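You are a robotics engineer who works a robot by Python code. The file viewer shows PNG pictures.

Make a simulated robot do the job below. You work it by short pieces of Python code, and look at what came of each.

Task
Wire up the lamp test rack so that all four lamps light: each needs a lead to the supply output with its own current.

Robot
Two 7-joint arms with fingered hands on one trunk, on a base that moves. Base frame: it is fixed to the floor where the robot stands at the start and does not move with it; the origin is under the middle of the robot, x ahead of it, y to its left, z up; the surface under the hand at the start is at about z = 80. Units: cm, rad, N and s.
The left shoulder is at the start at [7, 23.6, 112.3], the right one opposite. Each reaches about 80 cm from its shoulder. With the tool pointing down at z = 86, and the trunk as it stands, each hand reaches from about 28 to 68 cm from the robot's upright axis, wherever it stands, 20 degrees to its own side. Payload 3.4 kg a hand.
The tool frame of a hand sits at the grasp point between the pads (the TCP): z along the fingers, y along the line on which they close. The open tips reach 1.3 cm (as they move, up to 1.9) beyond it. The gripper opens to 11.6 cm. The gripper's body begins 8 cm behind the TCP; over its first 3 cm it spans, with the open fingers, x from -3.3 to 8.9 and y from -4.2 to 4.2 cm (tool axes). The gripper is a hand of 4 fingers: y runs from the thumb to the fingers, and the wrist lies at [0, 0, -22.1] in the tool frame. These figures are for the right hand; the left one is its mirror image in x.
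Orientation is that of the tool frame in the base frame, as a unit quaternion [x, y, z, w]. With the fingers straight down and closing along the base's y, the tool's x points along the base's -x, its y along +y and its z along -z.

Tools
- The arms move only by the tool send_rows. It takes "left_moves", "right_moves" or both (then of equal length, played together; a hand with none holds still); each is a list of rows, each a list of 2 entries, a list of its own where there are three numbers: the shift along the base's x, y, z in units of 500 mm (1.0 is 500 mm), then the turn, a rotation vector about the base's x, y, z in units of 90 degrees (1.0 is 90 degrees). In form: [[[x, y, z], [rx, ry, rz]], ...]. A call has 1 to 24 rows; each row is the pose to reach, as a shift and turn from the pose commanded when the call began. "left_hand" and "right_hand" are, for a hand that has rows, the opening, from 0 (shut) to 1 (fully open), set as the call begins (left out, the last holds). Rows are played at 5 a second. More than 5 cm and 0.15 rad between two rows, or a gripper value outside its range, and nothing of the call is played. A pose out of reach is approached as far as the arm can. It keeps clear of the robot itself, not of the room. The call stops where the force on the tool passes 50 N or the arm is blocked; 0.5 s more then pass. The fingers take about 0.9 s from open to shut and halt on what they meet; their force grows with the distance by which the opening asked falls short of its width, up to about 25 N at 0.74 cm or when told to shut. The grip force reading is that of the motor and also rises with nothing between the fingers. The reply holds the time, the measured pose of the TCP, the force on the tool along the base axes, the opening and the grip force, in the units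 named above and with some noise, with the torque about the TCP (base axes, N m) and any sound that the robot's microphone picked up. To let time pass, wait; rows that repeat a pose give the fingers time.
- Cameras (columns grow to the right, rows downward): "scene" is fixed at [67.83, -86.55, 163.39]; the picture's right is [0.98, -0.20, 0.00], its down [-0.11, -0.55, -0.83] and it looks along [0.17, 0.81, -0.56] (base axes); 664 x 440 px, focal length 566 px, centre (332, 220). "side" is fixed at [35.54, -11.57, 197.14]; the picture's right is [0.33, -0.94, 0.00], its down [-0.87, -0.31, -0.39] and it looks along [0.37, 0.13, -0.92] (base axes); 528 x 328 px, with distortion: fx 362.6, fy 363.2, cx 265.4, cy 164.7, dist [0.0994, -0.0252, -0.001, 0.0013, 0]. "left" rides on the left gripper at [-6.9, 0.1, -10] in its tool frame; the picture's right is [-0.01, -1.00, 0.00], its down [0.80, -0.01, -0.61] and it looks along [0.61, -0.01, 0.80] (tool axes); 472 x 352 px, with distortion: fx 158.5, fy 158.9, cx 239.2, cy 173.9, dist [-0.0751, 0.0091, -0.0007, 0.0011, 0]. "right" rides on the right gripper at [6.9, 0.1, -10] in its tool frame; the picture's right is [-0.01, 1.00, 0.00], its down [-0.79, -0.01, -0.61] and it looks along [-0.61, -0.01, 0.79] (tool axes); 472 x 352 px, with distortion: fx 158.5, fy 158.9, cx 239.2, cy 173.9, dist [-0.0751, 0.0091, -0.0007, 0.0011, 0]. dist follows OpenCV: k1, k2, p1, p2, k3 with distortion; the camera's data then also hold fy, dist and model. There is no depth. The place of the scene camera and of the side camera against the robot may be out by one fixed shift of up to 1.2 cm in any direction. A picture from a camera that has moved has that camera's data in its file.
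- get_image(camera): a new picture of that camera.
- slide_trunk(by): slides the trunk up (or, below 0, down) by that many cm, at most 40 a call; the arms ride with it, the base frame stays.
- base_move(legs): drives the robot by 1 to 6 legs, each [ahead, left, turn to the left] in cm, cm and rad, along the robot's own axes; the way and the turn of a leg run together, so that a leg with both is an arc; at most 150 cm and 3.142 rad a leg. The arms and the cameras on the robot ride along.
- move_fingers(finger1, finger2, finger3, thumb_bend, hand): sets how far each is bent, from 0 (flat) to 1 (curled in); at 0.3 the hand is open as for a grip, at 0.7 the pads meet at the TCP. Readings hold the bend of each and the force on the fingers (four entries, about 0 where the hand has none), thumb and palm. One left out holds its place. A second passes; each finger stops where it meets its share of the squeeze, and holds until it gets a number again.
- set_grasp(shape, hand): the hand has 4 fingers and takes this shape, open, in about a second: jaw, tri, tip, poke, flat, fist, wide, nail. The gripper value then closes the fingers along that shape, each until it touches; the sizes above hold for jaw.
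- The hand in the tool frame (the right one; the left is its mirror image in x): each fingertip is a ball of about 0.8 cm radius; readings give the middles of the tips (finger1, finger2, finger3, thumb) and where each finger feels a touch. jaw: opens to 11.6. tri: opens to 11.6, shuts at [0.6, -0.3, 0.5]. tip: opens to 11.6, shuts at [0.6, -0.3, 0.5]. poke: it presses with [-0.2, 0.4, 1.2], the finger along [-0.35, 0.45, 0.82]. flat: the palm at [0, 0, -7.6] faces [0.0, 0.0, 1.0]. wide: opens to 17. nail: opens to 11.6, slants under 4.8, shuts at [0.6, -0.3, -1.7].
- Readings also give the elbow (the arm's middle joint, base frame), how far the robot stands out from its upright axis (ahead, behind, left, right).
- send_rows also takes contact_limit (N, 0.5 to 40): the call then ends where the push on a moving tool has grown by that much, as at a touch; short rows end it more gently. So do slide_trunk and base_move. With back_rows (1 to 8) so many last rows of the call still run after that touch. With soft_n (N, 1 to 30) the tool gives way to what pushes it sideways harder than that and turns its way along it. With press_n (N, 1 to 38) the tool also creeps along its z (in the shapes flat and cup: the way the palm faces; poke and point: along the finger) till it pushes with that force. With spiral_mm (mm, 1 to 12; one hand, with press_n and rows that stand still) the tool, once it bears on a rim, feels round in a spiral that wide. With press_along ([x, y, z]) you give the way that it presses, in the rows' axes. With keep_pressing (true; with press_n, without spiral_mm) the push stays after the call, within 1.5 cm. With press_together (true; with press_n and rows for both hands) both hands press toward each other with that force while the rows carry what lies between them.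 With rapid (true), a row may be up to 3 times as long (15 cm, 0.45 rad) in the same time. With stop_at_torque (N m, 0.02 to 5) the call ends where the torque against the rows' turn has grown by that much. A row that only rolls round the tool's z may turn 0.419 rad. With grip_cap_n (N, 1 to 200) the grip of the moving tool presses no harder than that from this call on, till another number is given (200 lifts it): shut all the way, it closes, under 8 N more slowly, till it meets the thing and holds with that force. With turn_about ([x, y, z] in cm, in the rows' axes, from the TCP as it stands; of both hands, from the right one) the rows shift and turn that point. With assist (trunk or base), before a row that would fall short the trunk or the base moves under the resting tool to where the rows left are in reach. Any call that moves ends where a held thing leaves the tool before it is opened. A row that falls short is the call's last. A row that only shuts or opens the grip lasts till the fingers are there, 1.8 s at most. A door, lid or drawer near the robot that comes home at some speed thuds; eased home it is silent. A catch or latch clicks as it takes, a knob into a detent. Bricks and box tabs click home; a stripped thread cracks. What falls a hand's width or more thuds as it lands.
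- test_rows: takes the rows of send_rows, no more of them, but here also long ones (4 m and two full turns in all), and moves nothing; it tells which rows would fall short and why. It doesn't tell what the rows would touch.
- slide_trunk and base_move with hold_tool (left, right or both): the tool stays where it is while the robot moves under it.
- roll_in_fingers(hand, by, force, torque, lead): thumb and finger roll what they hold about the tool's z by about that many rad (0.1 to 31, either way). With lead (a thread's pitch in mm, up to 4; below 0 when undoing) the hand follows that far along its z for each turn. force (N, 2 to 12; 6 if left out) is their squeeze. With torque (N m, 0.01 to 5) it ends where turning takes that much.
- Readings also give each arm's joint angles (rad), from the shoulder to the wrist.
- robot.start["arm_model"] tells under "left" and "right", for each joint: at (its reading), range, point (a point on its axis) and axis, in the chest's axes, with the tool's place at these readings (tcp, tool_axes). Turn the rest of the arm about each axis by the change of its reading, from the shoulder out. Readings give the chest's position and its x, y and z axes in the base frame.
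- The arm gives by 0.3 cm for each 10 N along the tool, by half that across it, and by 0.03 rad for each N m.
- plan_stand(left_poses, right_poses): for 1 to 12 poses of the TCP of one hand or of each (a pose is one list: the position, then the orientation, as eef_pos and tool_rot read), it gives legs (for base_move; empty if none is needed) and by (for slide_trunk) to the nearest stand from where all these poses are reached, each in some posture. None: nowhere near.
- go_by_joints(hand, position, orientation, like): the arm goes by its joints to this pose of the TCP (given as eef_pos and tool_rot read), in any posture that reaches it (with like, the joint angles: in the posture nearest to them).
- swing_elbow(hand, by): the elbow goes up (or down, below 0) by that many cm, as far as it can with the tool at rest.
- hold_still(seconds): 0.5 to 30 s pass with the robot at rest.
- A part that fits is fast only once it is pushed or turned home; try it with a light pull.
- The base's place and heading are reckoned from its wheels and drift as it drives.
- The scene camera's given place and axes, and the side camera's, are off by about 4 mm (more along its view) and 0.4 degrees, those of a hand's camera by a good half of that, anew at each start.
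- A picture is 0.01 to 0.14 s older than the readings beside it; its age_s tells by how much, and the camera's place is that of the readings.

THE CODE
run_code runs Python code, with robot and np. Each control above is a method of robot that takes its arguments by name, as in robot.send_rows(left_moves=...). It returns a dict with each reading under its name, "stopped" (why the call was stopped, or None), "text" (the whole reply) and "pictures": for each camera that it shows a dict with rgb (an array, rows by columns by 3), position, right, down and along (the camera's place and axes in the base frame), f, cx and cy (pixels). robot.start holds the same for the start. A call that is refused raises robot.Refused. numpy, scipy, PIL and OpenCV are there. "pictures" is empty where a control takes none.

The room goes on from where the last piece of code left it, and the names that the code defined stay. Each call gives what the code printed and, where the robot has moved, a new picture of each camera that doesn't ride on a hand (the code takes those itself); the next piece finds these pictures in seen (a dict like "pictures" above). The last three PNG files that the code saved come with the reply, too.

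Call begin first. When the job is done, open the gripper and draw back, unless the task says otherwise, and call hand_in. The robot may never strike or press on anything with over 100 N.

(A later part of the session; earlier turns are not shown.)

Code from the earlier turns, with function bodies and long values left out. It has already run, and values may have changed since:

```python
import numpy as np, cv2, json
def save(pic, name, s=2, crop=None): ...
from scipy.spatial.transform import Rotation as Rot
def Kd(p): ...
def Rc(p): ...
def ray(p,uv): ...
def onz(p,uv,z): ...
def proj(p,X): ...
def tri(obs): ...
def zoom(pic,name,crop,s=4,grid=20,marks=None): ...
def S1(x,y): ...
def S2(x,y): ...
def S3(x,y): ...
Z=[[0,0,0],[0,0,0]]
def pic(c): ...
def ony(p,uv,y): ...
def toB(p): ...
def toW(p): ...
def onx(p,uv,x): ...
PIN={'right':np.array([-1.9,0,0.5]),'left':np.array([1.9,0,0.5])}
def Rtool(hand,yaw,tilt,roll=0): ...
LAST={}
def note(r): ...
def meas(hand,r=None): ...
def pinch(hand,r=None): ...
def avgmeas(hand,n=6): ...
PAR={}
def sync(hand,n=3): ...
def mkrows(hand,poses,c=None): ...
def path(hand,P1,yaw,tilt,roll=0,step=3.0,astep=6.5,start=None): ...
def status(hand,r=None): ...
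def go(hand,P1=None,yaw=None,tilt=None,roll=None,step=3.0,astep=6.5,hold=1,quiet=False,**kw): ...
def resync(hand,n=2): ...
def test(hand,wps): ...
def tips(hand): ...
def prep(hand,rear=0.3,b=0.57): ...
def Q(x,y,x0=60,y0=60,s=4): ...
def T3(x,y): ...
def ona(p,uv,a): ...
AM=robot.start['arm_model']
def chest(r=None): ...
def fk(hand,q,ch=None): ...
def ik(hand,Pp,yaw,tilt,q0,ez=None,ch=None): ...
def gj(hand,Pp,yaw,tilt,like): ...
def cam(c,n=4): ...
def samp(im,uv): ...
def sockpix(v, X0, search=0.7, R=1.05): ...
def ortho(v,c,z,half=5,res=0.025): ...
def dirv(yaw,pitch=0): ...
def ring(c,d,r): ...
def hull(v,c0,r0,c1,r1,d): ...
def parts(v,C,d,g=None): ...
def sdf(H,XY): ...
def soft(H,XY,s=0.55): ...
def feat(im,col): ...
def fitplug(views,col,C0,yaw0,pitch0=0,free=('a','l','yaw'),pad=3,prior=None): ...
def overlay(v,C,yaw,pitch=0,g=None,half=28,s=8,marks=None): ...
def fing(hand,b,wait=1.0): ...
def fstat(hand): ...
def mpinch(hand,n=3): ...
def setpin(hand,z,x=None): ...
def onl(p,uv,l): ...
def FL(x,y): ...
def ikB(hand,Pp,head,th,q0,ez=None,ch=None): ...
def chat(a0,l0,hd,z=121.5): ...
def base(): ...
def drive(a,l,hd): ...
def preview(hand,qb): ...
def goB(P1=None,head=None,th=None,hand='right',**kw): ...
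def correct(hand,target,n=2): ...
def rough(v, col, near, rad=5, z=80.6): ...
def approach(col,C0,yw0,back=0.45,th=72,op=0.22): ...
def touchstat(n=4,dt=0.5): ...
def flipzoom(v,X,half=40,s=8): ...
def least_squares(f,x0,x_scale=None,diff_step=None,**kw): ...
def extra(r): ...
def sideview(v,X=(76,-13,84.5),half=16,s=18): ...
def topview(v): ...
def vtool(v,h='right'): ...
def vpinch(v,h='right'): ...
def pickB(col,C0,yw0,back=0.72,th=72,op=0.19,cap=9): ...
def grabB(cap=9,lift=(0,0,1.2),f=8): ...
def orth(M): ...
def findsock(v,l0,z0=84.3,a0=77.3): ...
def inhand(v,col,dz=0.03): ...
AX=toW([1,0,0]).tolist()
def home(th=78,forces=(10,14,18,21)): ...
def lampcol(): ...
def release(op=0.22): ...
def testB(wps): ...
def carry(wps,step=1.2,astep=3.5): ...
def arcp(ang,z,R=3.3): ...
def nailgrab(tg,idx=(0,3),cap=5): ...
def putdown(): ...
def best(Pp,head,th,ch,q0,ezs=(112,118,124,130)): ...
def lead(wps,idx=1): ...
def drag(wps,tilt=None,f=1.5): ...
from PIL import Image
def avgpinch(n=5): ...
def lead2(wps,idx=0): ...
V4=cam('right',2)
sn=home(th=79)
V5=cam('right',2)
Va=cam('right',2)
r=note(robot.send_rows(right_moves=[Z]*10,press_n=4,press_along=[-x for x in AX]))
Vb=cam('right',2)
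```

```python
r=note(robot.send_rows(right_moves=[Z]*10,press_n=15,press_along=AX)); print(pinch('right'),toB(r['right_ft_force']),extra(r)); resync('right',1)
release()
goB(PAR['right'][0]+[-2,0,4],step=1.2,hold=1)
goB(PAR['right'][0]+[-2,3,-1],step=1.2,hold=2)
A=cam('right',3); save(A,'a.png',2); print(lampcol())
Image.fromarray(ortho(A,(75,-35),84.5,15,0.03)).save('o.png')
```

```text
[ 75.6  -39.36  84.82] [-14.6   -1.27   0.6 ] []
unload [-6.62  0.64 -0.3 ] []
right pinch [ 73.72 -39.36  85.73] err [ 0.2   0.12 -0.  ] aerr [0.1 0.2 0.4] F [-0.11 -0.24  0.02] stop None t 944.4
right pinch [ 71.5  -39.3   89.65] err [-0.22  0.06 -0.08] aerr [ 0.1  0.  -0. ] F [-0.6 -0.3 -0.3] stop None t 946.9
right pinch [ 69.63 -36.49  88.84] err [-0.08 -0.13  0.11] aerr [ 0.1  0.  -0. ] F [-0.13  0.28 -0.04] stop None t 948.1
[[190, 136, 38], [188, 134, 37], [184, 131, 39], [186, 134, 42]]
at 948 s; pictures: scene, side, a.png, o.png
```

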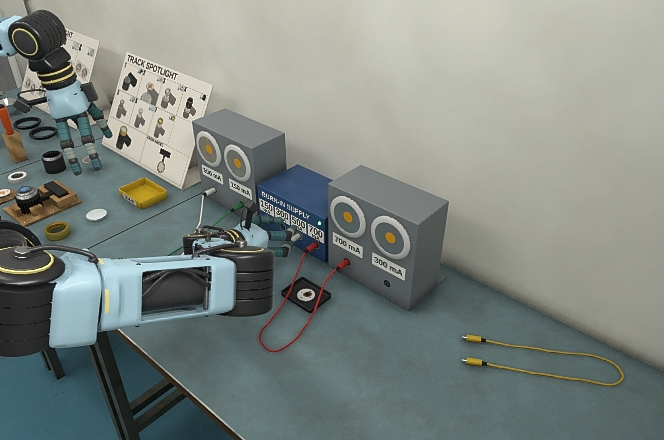

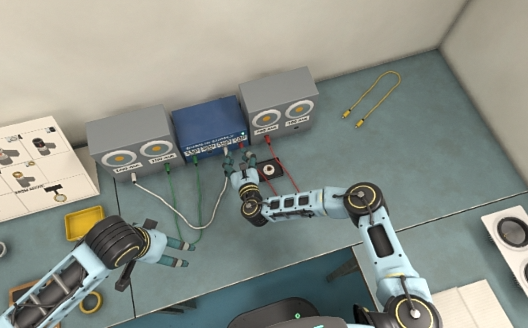

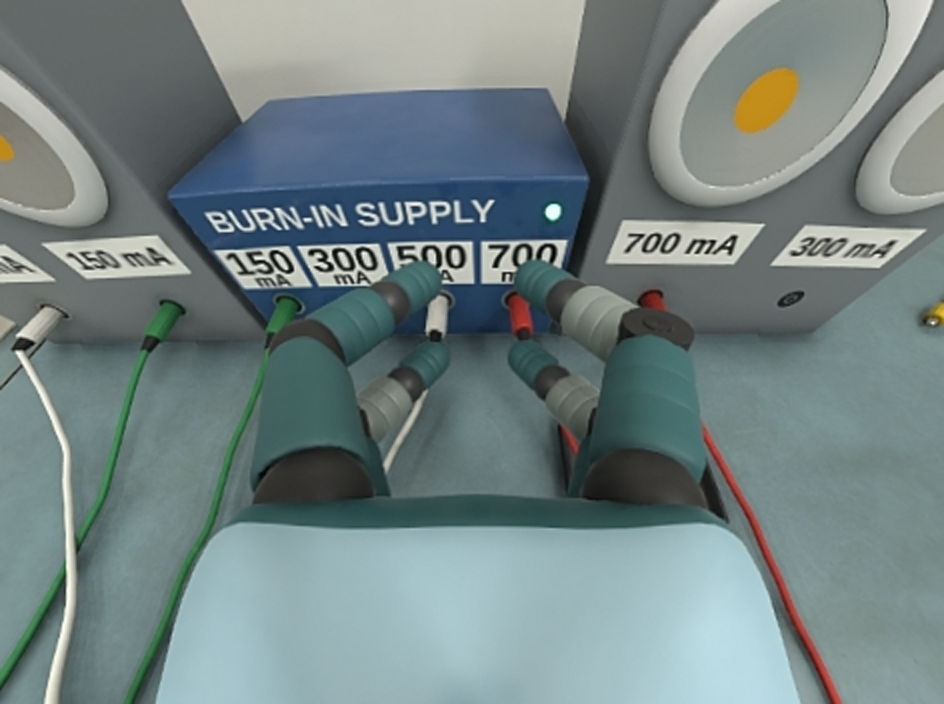

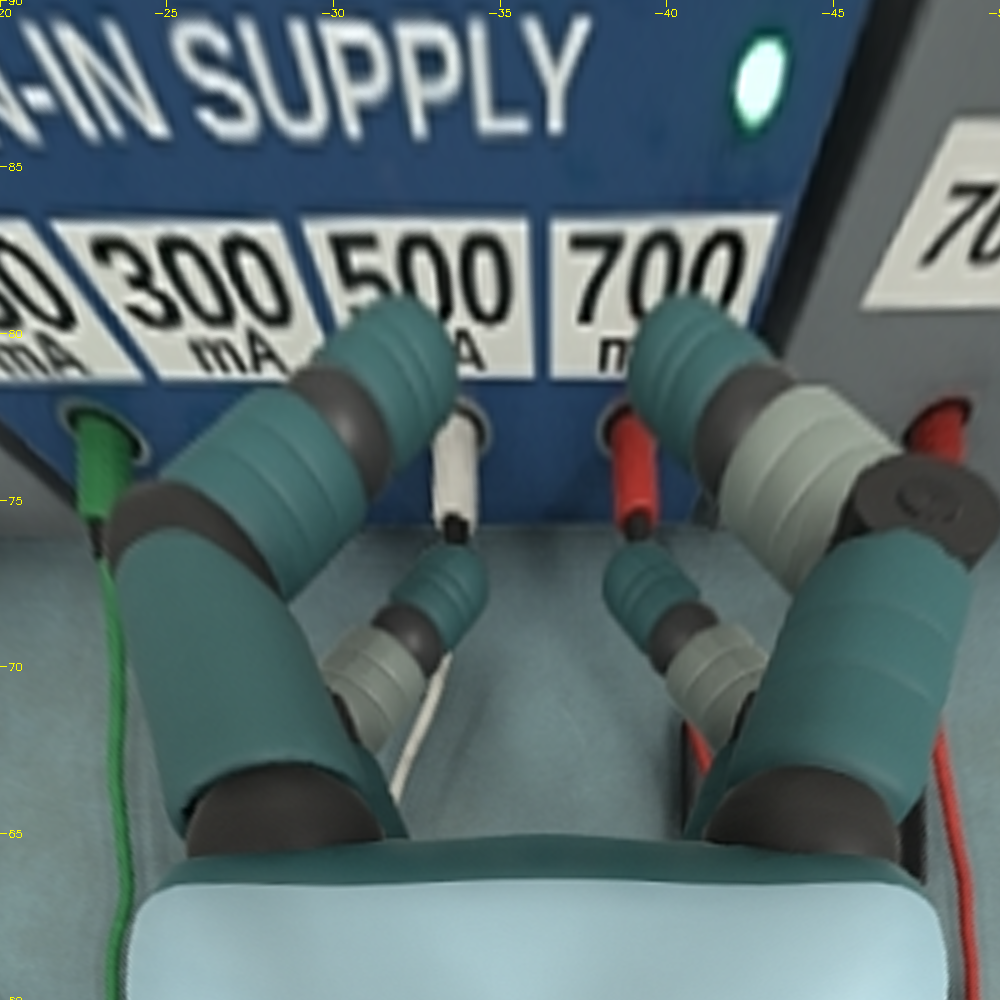

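```python
def params(R,near):
    hv=np.cross(R[:,1],[0,0,1.]); yaw=np.degrees(np.arctan2(hv[1],hv[0])); yaw+=360*np.round((near-yaw)/360)
    h=np.array([np.cos(np.radians(yaw)),np.sin(np.radians(yaw)),0]); roll=np.degrees(np.arcsin(R[2,1]))
    R2=Rot.from_rotvec(-h*np.radians(roll)).as_matrix()@R
    return yaw,np.degrees(np.arctan2(R2[:,2]@h,-R2[2,2])),roll
def leanR(yaw,out,lean):
    o=dirv(out); ax=np.cross([0,0,-1.],o)
    return Rot.from_rotvec(ax*np.radians(lean)).as_matrix()@Rtool('right',yaw,0)
goB((60,-45,93),0,72,hold=0,quiet=True)
for p,y,t in [((58,-55,95),150,-48),((56,-66,96),105,-20)]:
    r=go('right',p,y,t,0,hold=0); print(r['right_joint angles'],toB(r['right_elbow']))
note(robot.set_grasp(shape='poke',hand='right')); resync('right'); setpin('right',0.53,0.18)
T=tips('right'); print(T)
for yaw in (60,75,90):
    for lean in (35,45):
        R=leanR(yaw,-40,lean); print(yaw,lean,np.round(params(R,yaw),1),'tip heights',((T-T[3])@R.T)[:,2].round(2),'thumbdir',(R@[-0.35,0.45,0.82]).round(2), 'chk',np.abs(Rtool('right',*params(R,yaw))-R).max().round(4))
```

```text
right pinch [ 57.82 -55.15  94.84] err [-0.18 -0.15 -0.16] aerr [-0.1 -0.1  0. ] F [-0.22  0.54 -0.3 ] stop None t 952.2
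[1.367, 0.853, -1.689, 2.098, 0.501, -1.63, -2.864] [ 32.6  -74.76 117.3 ]
right pinch [ 55.87 -66.18  95.99] err [-0.13 -0.18 -0.01] aerr [-0.   0.3 -0.2] F [-0.08  0.06  0.1 ] stop None t 955.2
[1.344, 1.021, -1.403, 1.745, 1.136, -1.721, -2.707] [ 29.21 -78.17 118.61]
[[ 1.98  1.24 -2.13]
 [-1.93  1.21 -2.08]
 [-1.86 -1.35 -2.02]
 [ 0.11  0.04  0.56]]
60 35 [ 62.1  -6.9 -34.4] tip heights [1.71 1.3  2.7  0.  ] thumbdir [ 0.22  0.17 -0.96] chk 0.0
60 45 [ 64.   -9.9 -44.1] tip heights [1.3  0.8  2.55 0.  ] thumbdir [ 0.34  0.06 -0.94] chk 0.0
75 35 [ 79.7 -16.5 -31.3] tip heights [2.03 1.06 2.36 0.  ] thumbdir [ 0.09  0.09 -0.99] chk 0.0
75 45 [ 83.4 -22.9 -39.9] tip heights [1.69 0.51 2.13 0.  ] thumbdir [ 0.22 -0.02 -0.97] chk 0.0
90 35 [ 95.7 -24.2 -26.1] tip heights [2.37 0.9  2.   0.  ] thumbdir [-0.01 -0.02 -1.  ] chk 0.0
90 45 [ 99.9 -32.7 -32.8] tip heights [2.1  0.31 1.68 0.  ] thumbdir [ 0.12 -0.13 -0.98] chk 0.0
at 958 s; pictures: scene, side
```

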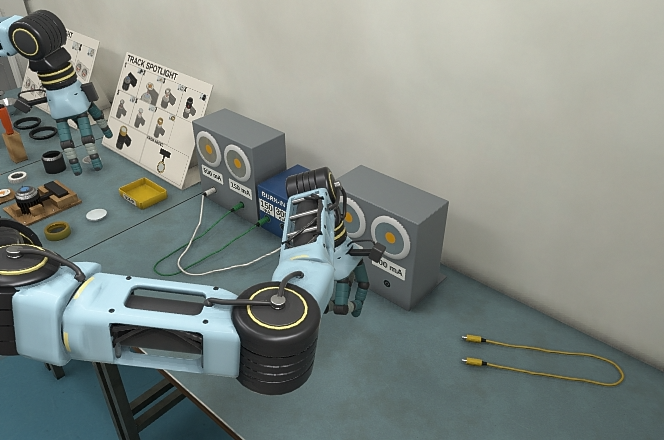

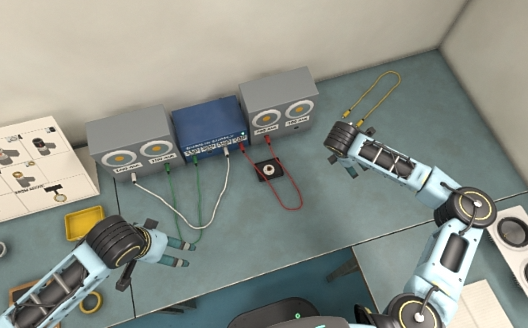

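```python
def ikR(Pp,R,q0,ez=None,ch=None,hand='right'):
    p=np.array(Pp,float)-R@PIN[hand]; lo,hi=np.array(AM[hand]['range']).T
    def f(q):
        a,B,pts=fk(hand,q,ch)
        return np.r_[a-p,30*Rot.from_matrix(B@R.T).as_rotvec(),0.02*(q-q0),0 if ez is None else 0.05*(pts[3][2]-ez)]
    s=least_squares(f,np.clip(q0,lo+.06,hi-.06),bounds=(lo+.05,hi-.05)); a,B,pts=fk(hand,s.x,ch)
    return s.x.round(2),np.round(np.linalg.norm(s.fun[:6]),2),pts[3].round(0),pts[5].round(0)
q=np.array(LAST['r']['right_joint angles'])
for b in [(26,-36,0,116.7),(28,-36,0,116.7),(26,-35,8,116.7),(28,-36,0,113)]:
    for P_ in [(87,-101,80.8),(85,-98,80.8)]:
        print(b,P_,ikR(P_,leanR(70,-40,30),q,112,chat(*b)))
D=cam('side',2); S=cam('scene',2)
Image.fromarray(np.hstack([ortho(D,(82,-92),80.3,16,0.05),ortho(S,(82,-92),80.3,16,0.05)])).save('o.png')
print(LAST['r']['text'][-700:])
```

```text
(26, -36, 0, 116.7) (87, -101, 80.8) (array([ 1.3 ,  0.88, -1.82,  0.56,  1.57, -0.68, -2.95]), np.float64(2.07), array([ 51., -79., 111.]), array([ 77., -92., 100.]))
(26, -36, 0, 116.7) (85, -98, 80.8) (array([ 1.35,  0.96, -1.89,  0.73,  1.54, -0.7 , -2.86]), np.float64(0.0), array([ 50., -80., 112.]), array([ 76., -91., 100.]))
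(28, -36, 0, 116.7) (87, -101, 80.8) (array([ 1.31,  0.94, -1.83,  0.63,  1.57, -0.68, -2.95]), np.float64(1.05), array([ 52., -80., 111.]), array([ 78., -93., 100.]))
(28, -36, 0, 116.7) (85, -98, 80.8) (array([ 1.29,  1.08, -1.74,  0.9 ,  1.36, -0.73, -2.76]), np.float64(0.0), array([ 49., -82., 112.]), array([ 76., -91., 100.]))
(26, -35, 8, 116.7) (87, -101, 80.8) (array([ 1.24,  1.13, -1.76,  0.67,  1.57, -0.66, -2.95]), np.float64(1.72), array([ 52., -79., 112.]), array([ 77., -92., 100.]))
(26, -35, 8, 116.7) (85, -98, 80.8) (array([ 1.16,  1.23, -1.61,  0.87,  1.42, -0.71, -2.85]), np.float64(0.0), array([ 50., -81., 112.]), array([ 76., -91., 100.]))
(28, -36, 0, 113) (87, -101, 80.8) (array([ 1.43,  0.99, -1.9 ,  0.7 ,  1.59, -0.75, -2.95]), np.float64(0.6), array([ 52., -81., 110.]), array([ 78., -93., 100.]))
(28, -36, 0, 113) (85, -98, 80.8) (array([ 1.6 ,  1.1 , -2.11,  1.  ,  1.49, -0.73, -2.73]), np.float64(0.0), array([ 49., -83., 112.]), array([ 76., -91., 100.]))
.3, -0.2, 0.2]
right_mean force: [0.42, 0.2, -0.31]
right_torque: [0.02, 0.0, 0.0]
right_grip_width: 0.0
right_finger_force: 0.0
right_shape: poke
right_bend: [0.73, 0.73, 0.73, 0.3]
right_finger forces: [0.1, 0.1, 0.0, 0.0, 0.0, 0.0]
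right_fingertips: [[1.98, 1.24, -2.13], [-1.93, 1.21, -2.08], [-1.86, -1.35, -2.02], [0.11, 0.04, 0.56]]
right_joint angles: [1.344, 1.021, -1.405, 1.745, 1.134, -1.719, -2.705]
right_elbow: [70.51, -44.9, 118.46]
trunk travel left (down, up): [-72.3, 21.7]
robot x, y, heading: [24.28, -22.5, 0.65]
stands out: [56.5, 26.3, 54.0, 52.3]
chest position: [24.77, -22.49, 122.01]
chest axes: [[0.7968, 0.6042, -0.0024], [-0.6042, 0.7968, 0.0001], [0.002, 0.0014, 1.0]]
at 958 s; pictures: o.png
```

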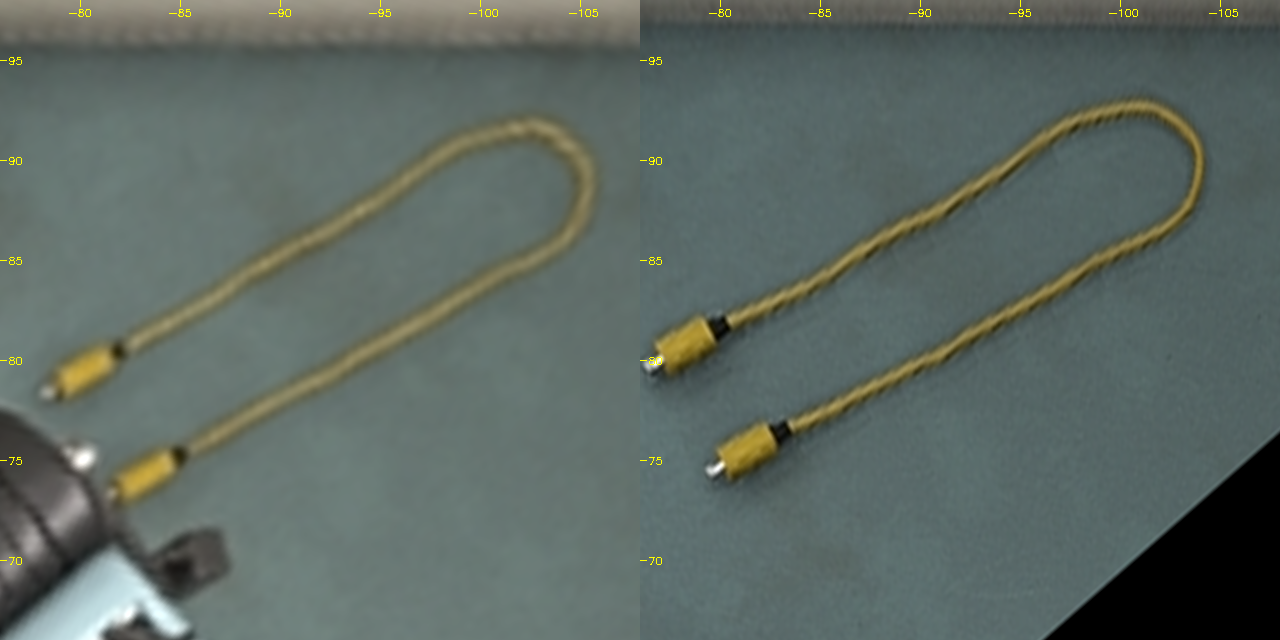

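```python
r=go('right',(42,-80,101),55,0,0,hold=1); print(r['right_joint angles'],toB(r['right_elbow']))
print(pinch('left'))
drive(18,-35.5,0)
note(robot.slide_trunk(by=-5.5)); resync('right'); resync('left')
drive(28,-35.5,0); print(chest()[0])
R=leanR(50,-40,30); pr=params(R,50); print(pr)
test('right',[((76,-90,90),*pr),((87.5,-100.5,84),*pr),((87.5,-100.5,80.8),*pr)])
```

```text
right pinch [ 41.97 -80.05 100.96] err [-0.03 -0.05 -0.04] aerr [-0.1  0.1 -0.1] F [0.46 0.28 0.  ] stop None t 961.0
[1.285, 1.737, -1.248, 1.95, 1.627, -1.59, -2.306] [ 11.76 -83.46 123.01]
[ 45.09 -14.3  112.72]
base [ 18.47 -35.73   0.16] None
{'right': (array([ 54.09, -82.92, 100.92]), np.float64(54.94478632580062), np.float64(-0.16203462504916574), np.float64(0.0027502304204490534)), 'left': (array([ 57.17, -17.4 , 112.93]), np.float64(-38.16171464962771), np.float64(9.985466227829903), np.float64(-0.12861183548017818))}
base [ 27.75 -35.22   0.14] None
{'right': (array([ 63.43, -82.81,  95.49]), np.float64(54.782694429266726), np.float64(-0.07976053895559584), np.float64(0.08228162227695301)), 'left': (array([ 66.58, -17.19, 107.29]), np.float64(-38.16666072221677), np.float64(9.928963833514182), np.float64(-0.18628771076576703))}
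[ 27.61 -35.58 116.12]
(np.float64(49.99999999999999), np.float64(6.937654606660137e-15), np.float64(-29.999999999999993))
5 every row is in reach
right fingertips at the last pose, as now bent (base frame): [[127.8, -29.1, 82.4], [128.1, -25.3, 82.4], [130.3, -25.4, 83.7], [130.3, -27.4, 80.6]]
at 972 s; pictures: scene, side
```

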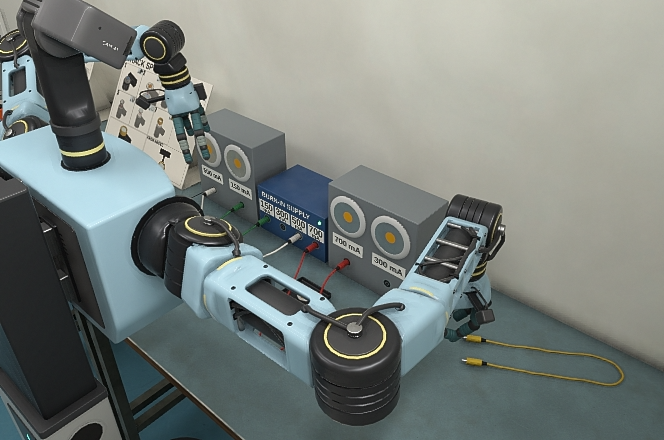

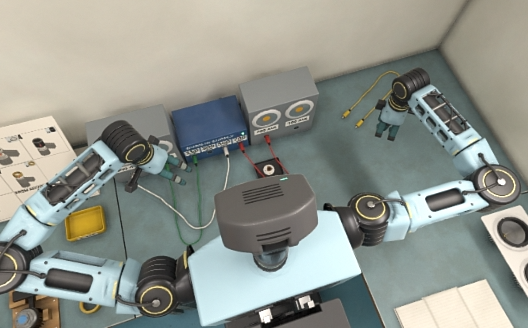

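```python
r=go('right',(76,-92,90),50,0,-30,hold=0,quiet=True)
r=go('right',(86.5,-100,85),50,0,-30,step=2,hold=2); print(r['right_joint angles'],toB(r['right_elbow']))
A=cam('right',2); save(A,'a.png',2); Image.fromarray(ortho(A,(85,-98),80.2,12,0.04)).save('o.png'); print(vpinch(A))
```

```text
right pinch [  86.36 -100.     84.9 ] err [-0.14 -0.   -0.1 ] aerr [0.  0.1 0.3] F [ 0.36 -0.67  0.02] stop None t 976.2
[1.166, 1.037, -1.267, 0.761, 1.22, -0.915, -2.641] [ 49.81 -81.1  110.47]
[  86.37 -100.14   84.87]
at 976 s; pictures: scene, side, a.png, o.png
```

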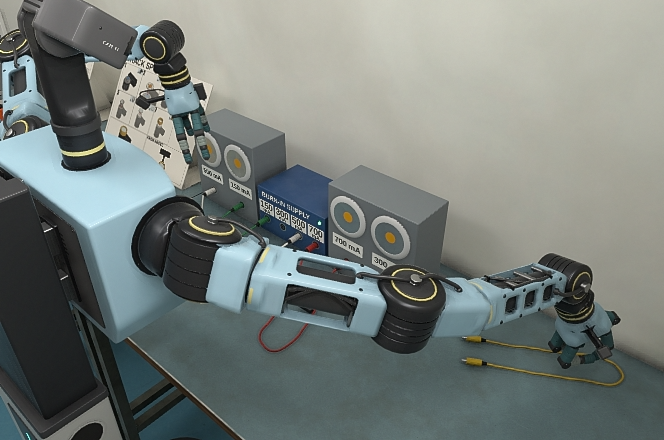

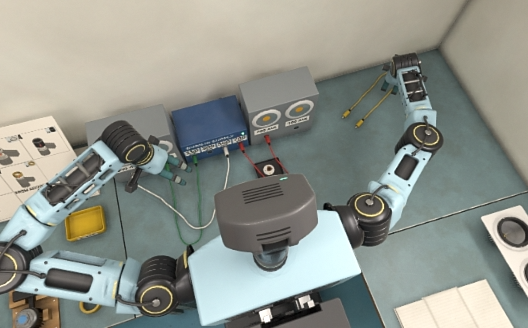

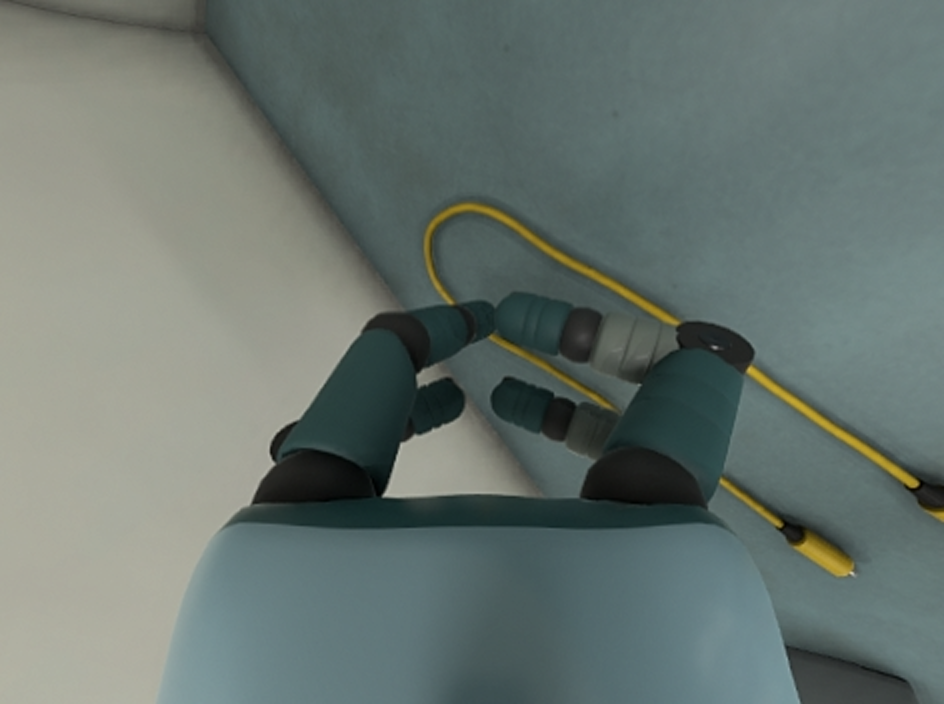

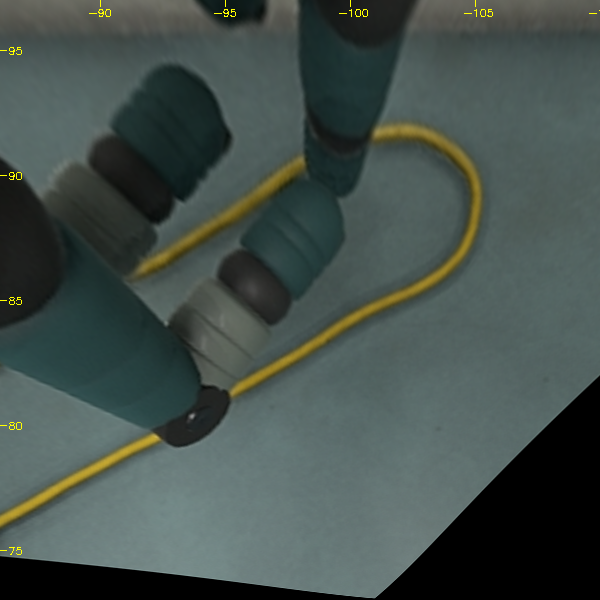

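```python
go('right',(87.5,-101.4,81.5),step=0.7,hold=1)
r=note(robot.send_rows(right_moves=[Z]*7,press_n=2,press_along=[0,0,-1])); print(pinch('right'),r['right_finger forces'],r.get('right_touch'),toB(r['right_ft_force'])); resync('right',1)
def drag2(wps,f=1.5):
    for p,y,ro in wps:
        r=go('right',(p[0],p[1],PAR['right'][0][2]),y,0,ro,step=1.0,astep=3,hold=0,quiet=True,press_n=f,press_along=[0,0,-1])
        print(p,pinch('right'),toB(r['right_ft_force']),r['right_finger forces'],r['right_joint angles'])
        if r['stopped']: return False
    return True
ok=drag2([((82,-103.5),50,-25),((72,-104),50,-15)])
A=cam('right',2); save(A,'a.png',2)
```

```text
right pinch [  87.34 -101.18   81.68] err [-0.16  0.22  0.18] aerr [0.  0.1 0.3] F [-0.38  0.16  0.2 ] stop None t 978.1
[  87.45 -101.09   81.17] [0.0, 0.0, 0.0, 0.0, 0.0, 0.1] None [-0.72 -0.46  0.  ]
(82, -103.5) [  81.85 -103.51   81.04] [ 0.04 -0.28  1.7 ] [0.1, 0.1, 0.0, 0.1, 0.0, 0.1] [1.079, 1.031, -1.206, 0.593, 1.365, -0.902, -2.859]
(72, -104) [  71.75 -103.92   81.08] [ 1.04 -0.78  1.2 ] [0.1, 0.1, 0.0, 0.1, 0.4, 0.0] [0.899, 1.356, -1.175, 0.96, 1.532, -1.019, -2.833]
at 986 s; pictures: scene, side, a.png
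```

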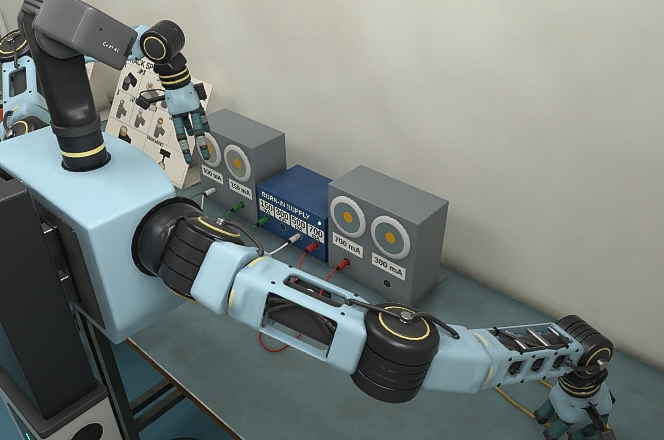

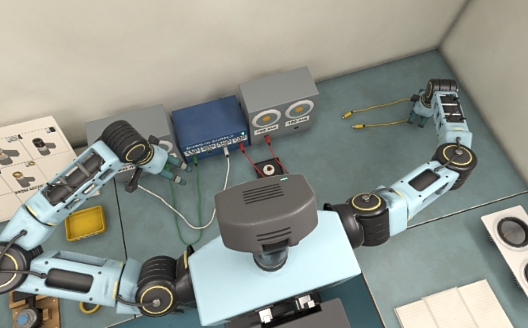

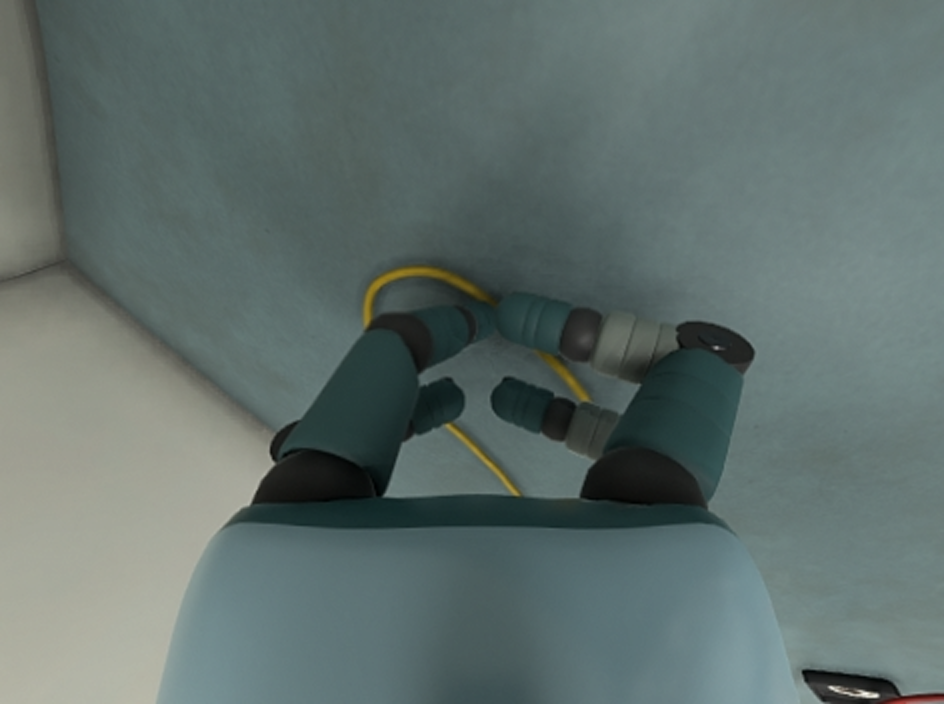

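```python
ok=drag2([((60,-101),25,-6),((48,-96),10,0),((39,-91),0,0)]); print(ok)
A=cam('right',2); save(A,'a.png',2)
```

```text
(60, -101) [  59.73 -100.88   81.11] [ 0.24 -0.18  2.6 ] [0.0, 0.0, 0.0, 0.1, 2.6, 0.0] [0.742, 1.714, -1.271, 1.391, 1.702, -1.007, -2.32]
(48, -96) [ 47.63 -95.97  81.12] [ 0.62 -0.34  2.9 ] [0.0, 0.0, 0.1, 0.1, 2.4, 0.0] [0.696, 2.059, -1.496, 1.773, 1.881, -0.815, -2.133]
(39, -91) [ 38.85 -90.82  81.06] [-0.34 -0.12  2.  ] [0.1, 0.0, 0.1, 0.0, 1.7, 0.0] [0.656, 2.313, -1.702, 2.079, 1.84, -0.583, -1.988]
True
at 1001 s; pictures: scene, side, a.png
```

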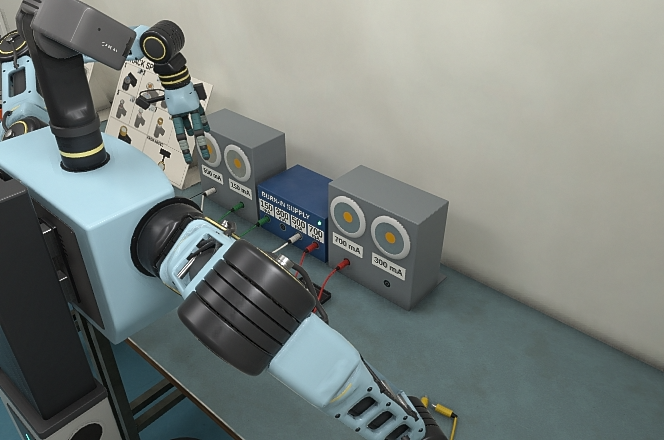

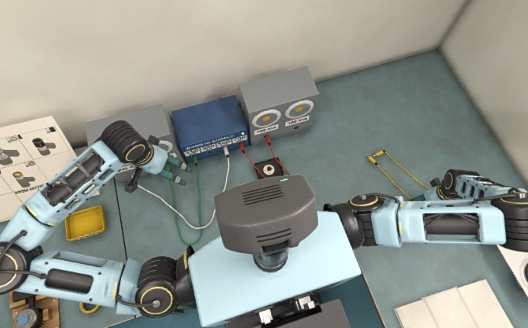

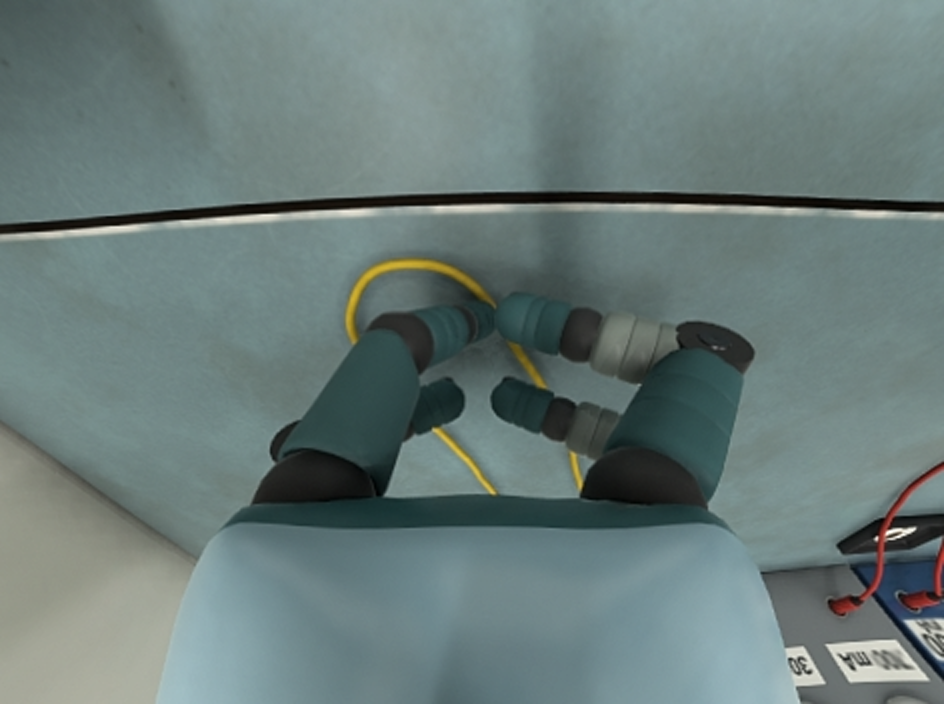

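```python
go('right',PAR['right'][0]+[0.5,-0.7,1.0],step=0.5,hold=0,quiet=True)
go('right',(44,-92,92),step=2,hold=0,quiet=True)
note(robot.slide_trunk(by=5.5)); resync('right'); resync('left')
drive(13,-35,0)
note(robot.set_grasp(shape='nail',hand='right')); note(robot.send_rows(right_moves=[Z]*5,right_hand=0.2))
resync('right'); setpin('right',-1.7,1.9)
r=go('right',(62,-82,89),0,0,0,hold=2); print(r['right_joint angles'],toB(r['right_elbow']))
A=cam('right',2); save(A,'a.png',2); D=cam('side',2)
Image.fromarray(np.hstack([ortho(A,(52,-84),80.5,16,0.05),ortho(D,(52,-84),80.5,16,0.05)])).save('o.png')
```

```text
base [ 12.55 -35.16   0.01] None
{'right': (array([ 28.59, -91.54,  97.35]), np.float64(-0.2749712730323215), np.float64(-0.1448689188763396), np.float64(-0.07266356603100858)), 'left': (array([ 51.64, -16.97, 112.83]), np.float64(-38.3800738130015), np.float64(9.984096067545726), np.float64(0.0055018803494041235))}
right pinch [ 62.09 -81.64  89.08] err [0.09 0.36 0.08] aerr [-0.1  0.  -0. ] F [ 0.72 -0.63 -0.09] stop None t 1018.8
[0.794, 0.956, -0.703, 1.178, 1.112, -1.574, -1.538] [ 32.98 -80.08 110.87]
at 1019 s; pictures: scene, side, a.png, o.png
```

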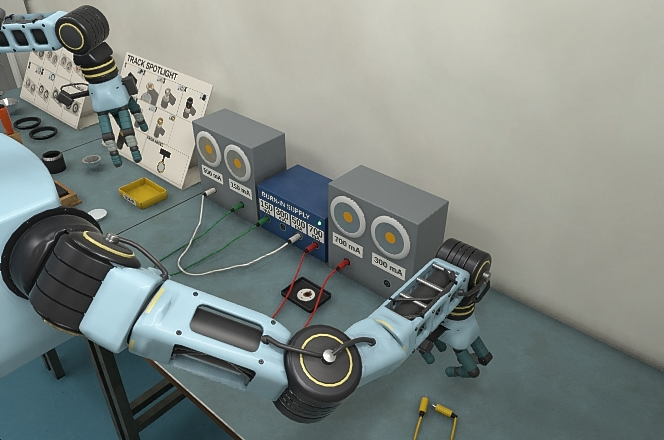

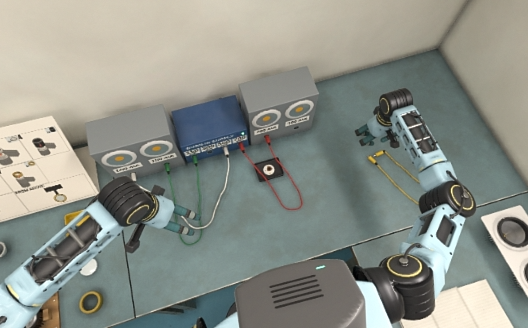

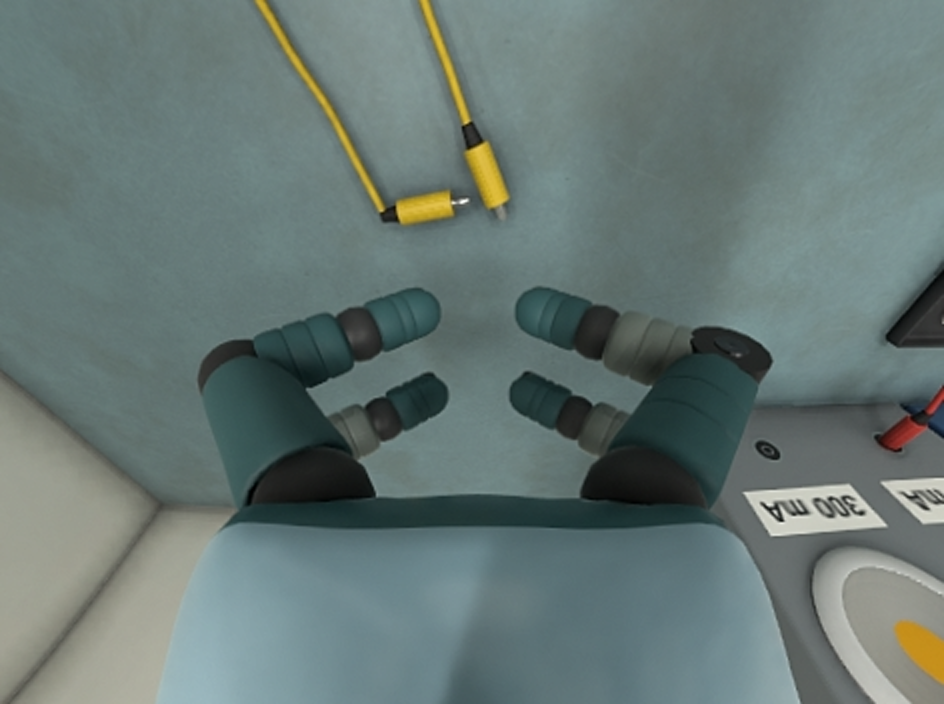

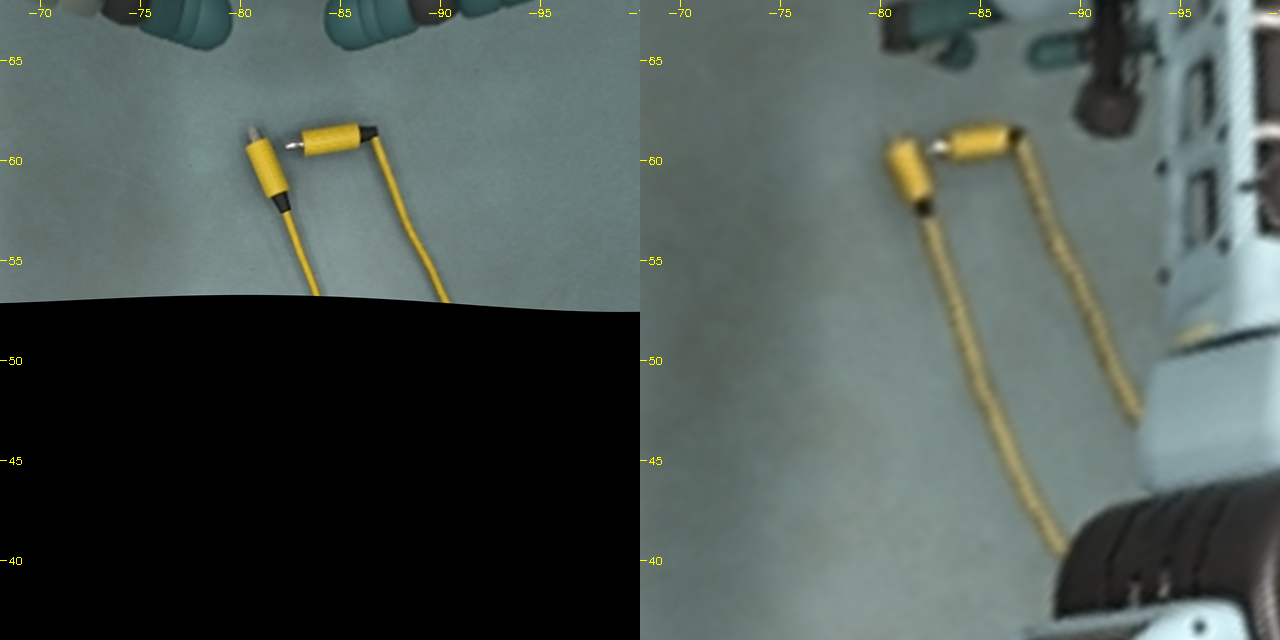

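```python
print(rough(A,'yellow',(59.6,-81.3),5))
go('left',(48,0,113),-25,10,0,hold=0)
go('right',(56,-70,94),30,0,0,hold=0,quiet=True)
note(robot.set_grasp(shape='jaw',hand='right')); note(robot.send_rows(right_moves=[Z]*5,right_hand=0.25))
resync('right'); setpin('right',0.5,-1.9)
for p,y,t in [((56,-60,94),100,-18),((58,-54,92),145,-48),((60,-54,89),180,-72)]:
    r=go('right',p,y,t,0,hold=0); print(r['right_joint angles'],toB(r['right_elbow']))
    if r['stopped']: break
testB([((60,-68,86),18,72),((58.9,-81.6,84),22,72),((58.9,-81.6,81),22,72),((58,-76,85),22,72),((56,-60,86),15,72),((56,-42,86),5,72),((58,-29,86),0,72),((68.8,-28,84.6),0,72),((75.5,-28,84.6),0,78)])
for b in [(12.5,-35,0),(10,-26,10),(12,-24,20)]:
    q=np.array([1.1,0.7,-1.8,1.9,-0.4,-1.2,-2.7]); print(b)
    for P_,h in [((56,-42,86),5),((58,-29,86),0),((68.8,-28,84.6),0),((75.5,-28,84.6),0)]:
        q,e,el=ikB('right',P_,h,72,q,ez=112,ch=chat(*b)); print('  ',P_,h,q.round(2),e,el.round(0))
```

```text
[(array([ 59.61, -81.36,  80.6 ]), np.float64(23.60673510818731), 3.4825000000000004), (array([ 61.01, -84.55,  80.6 ]), np.float64(99.36505780109643), 3.535)]
left pinch [ 47.89  -0.01 113.16] err [-0.11 -0.02  0.17] aerr [-0.1  0.3  0.1] F [-0.54 -0.22  0.6 ] stop None t 1020.7
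right pinch [ 55.86 -59.96  93.95] err [-0.14  0.03 -0.05] aerr [ 0.2  0.3 -0.1] F [-0.24  0.18  0.3 ] stop None t 1030.2
[1.143, 0.93, -1.258, 1.993, 1.115, -1.869, -2.339] [ 36.27 -79.02 114.68]
right pinch [ 58.04 -53.9   91.95] err [ 0.05  0.1  -0.06] aerr [ 0.1  0.5 -0.1] F [-0.48  0.86 -0.6 ] stop None t 1033.2
[1.4, 0.693, -1.854, 2.176, 0.546, -1.81, -2.555] [ 41.58 -74.02 116.85]
right pinch [ 59.92 -53.94  88.97] err [-0.06  0.06 -0.03] aerr [ 0.1  0.5 -0. ] F [ 0.36 -0.52  0.1 ] stop None t 1035.7
[1.393, 0.874, -2.32, 2.22, -0.428, -1.436, -2.576] [ 37.75 -78.47 115.88]
14 every row is in reach
right fingertips at the last pose, as now bent (base frame): [[79.1, 21.8, 88.2], [78.5, 21.3, 84.5], [75.7, 25.0, 84.5], [76.4, 25.4, 88.1]]
(12.5, -35, 0)
   (56, -42, 86) 5 [ 1.27  0.41 -2.31  2.07 -0.32 -1.68 -2.53] 0.0 [ 43. -68. 112.]
   (58, -29, 86) 0 [ 1.27 -0.12 -2.23  1.63  0.09 -1.72 -2.48] 0.0 [ 44. -53. 112.]
   (68.8, -28, 84.6) 0 [ 1.27 -0.17 -2.22  1.23  0.11 -1.35 -2.52] 0.0 [ 44. -52. 112.]
   (75.5, -28, 84.6) 0 [ 1.26 -0.27 -2.29  0.89  0.21 -1.09 -2.53] 0.0 [ 43. -49. 112.]
(10, -26, 10)
   (56, -42, 86) 5 [ 0.96  1.1  -2.06  2.23 -0.7  -1.42 -2.64] 0.0 [ 36. -69. 112.]
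   (58, -29, 86) 0 [ 1.26  0.41 -2.23  1.97 -0.14 -1.77 -2.47] 0.0 [ 46. -53. 112.]
   (68.8, -28, 84.6) 0 [ 1.25  0.4  -2.12  1.62 -0.12 -1.42 -2.53] 0.0 [ 46. -52. 112.]
   (75.5, -28, 84.6) 0 [ 1.25  0.35 -2.07  1.37 -0.09 -1.2  -2.56] 0.0 [ 46. -51. 112.]
(12, -24, 20)
   (56, -42, 86) 5 [-0.42  1.3  -0.81  2.33 -0.99 -1.31 -2.67] 0.0 [ 33. -69. 112.]
   (58, -29, 86) 0 [ 1.23  0.61 -2.32  2.16 -0.2  -1.94 -2.37] 0.0 [ 51. -50. 112.]
   (68.8, -28, 84.6) 0 [ 1.2   0.71 -2.11  1.88 -0.22 -1.57 -2.5 ] 0.0 [ 51. -52. 112.]
   (75.5, -28, 84.6) 0 [ 1.18  0.71 -2.01  1.68 -0.21 -1.36 -2.56] 0.0 [ 51. -52. 112.]
at 1036 s; pictures: scene, side
```

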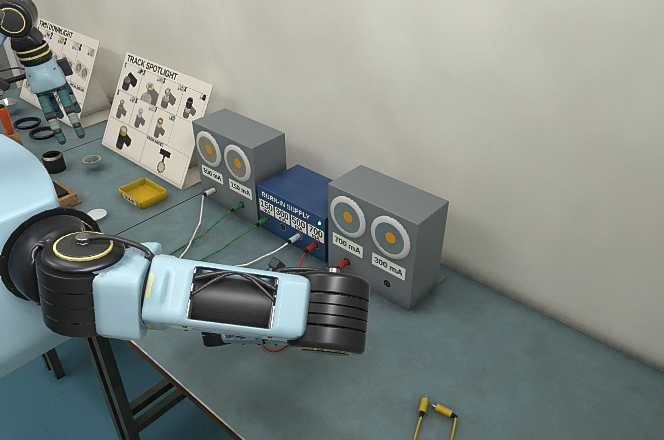

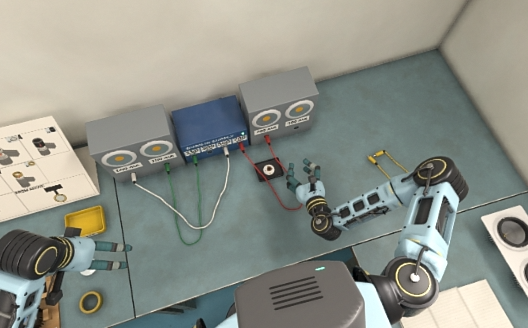

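```python
for p,h in [((60,-68,87),18),((58.5,-81.5,85),23)]:
    r=goB(p,h,72,step=2,astep=4,hold=1); print(r['right_joint angles'],toB(r['right_elbow']))
A=cam('right',2); o=rough(A,'yellow',(59.6,-81.3),5); print(o)
C,yw,ims=pickB('yellow',o[0][0],23.5)
A=cam('right',2)
Image.fromarray(np.hstack([ims[0][:576],ims[1][:576]])).save('p.png'); Image.fromarray(zoom(A,None,(190,140,330,250),6,20)).save('q.png')
```

```text
right pinch [ 60.11 -68.13  86.81] err [ 0.12 -0.13 -0.19] aerr [-0.1  0.4 -0.1] F [ 1.16 -0.12  0.3 ] stop None t 1038.0
[1.288, 1.503, -2.194, 1.995, -1.326, -0.576, -2.1] [ 22.82 -85.63 118.7 ]
right pinch [ 58.54 -81.32  84.7 ] err [ 0.06  0.19 -0.3 ] aerr [-0.2  0.5 -0.3] F [-0.42 -1.06 -0.5 ] stop None t 1040.3
[1.218, 1.546, -2.173, 1.539, -2.171, -0.707, -1.203] [ 21.63 -85.75 118.46]
[(array([ 59.94, -81.09,  80.6 ]), np.float64(23.533021485123953), 3.44)]
{'a': 59.6, 'l': -81.08, 'yaw': 23.21} rms 0.067
{'a': 59.63, 'l': -81.19, 'yaw': 23.15} rms 0.079
trim [ 0.05 -0.13 -0.51] -0.05656846147173766
right pinch [ 58.95 -81.66  81.07] err [ 0.09 -0.01 -0.19] aerr [0.2 0.2 0. ] F [-0.23  0.12 -0.1 ] stop None t 1045.3
tips [-1.87  1.98  0.44 -1.91 -1.84  0.48] bend [0.62, 0.62, 0.62, 0.62] ff [0.0, 0.1, 0.0, 0.0, 0.0, 0.0] touch None F [-0.23  0.12 -0.1 ]
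at 1045 s; pictures: scene, side, p.png, q.png
```

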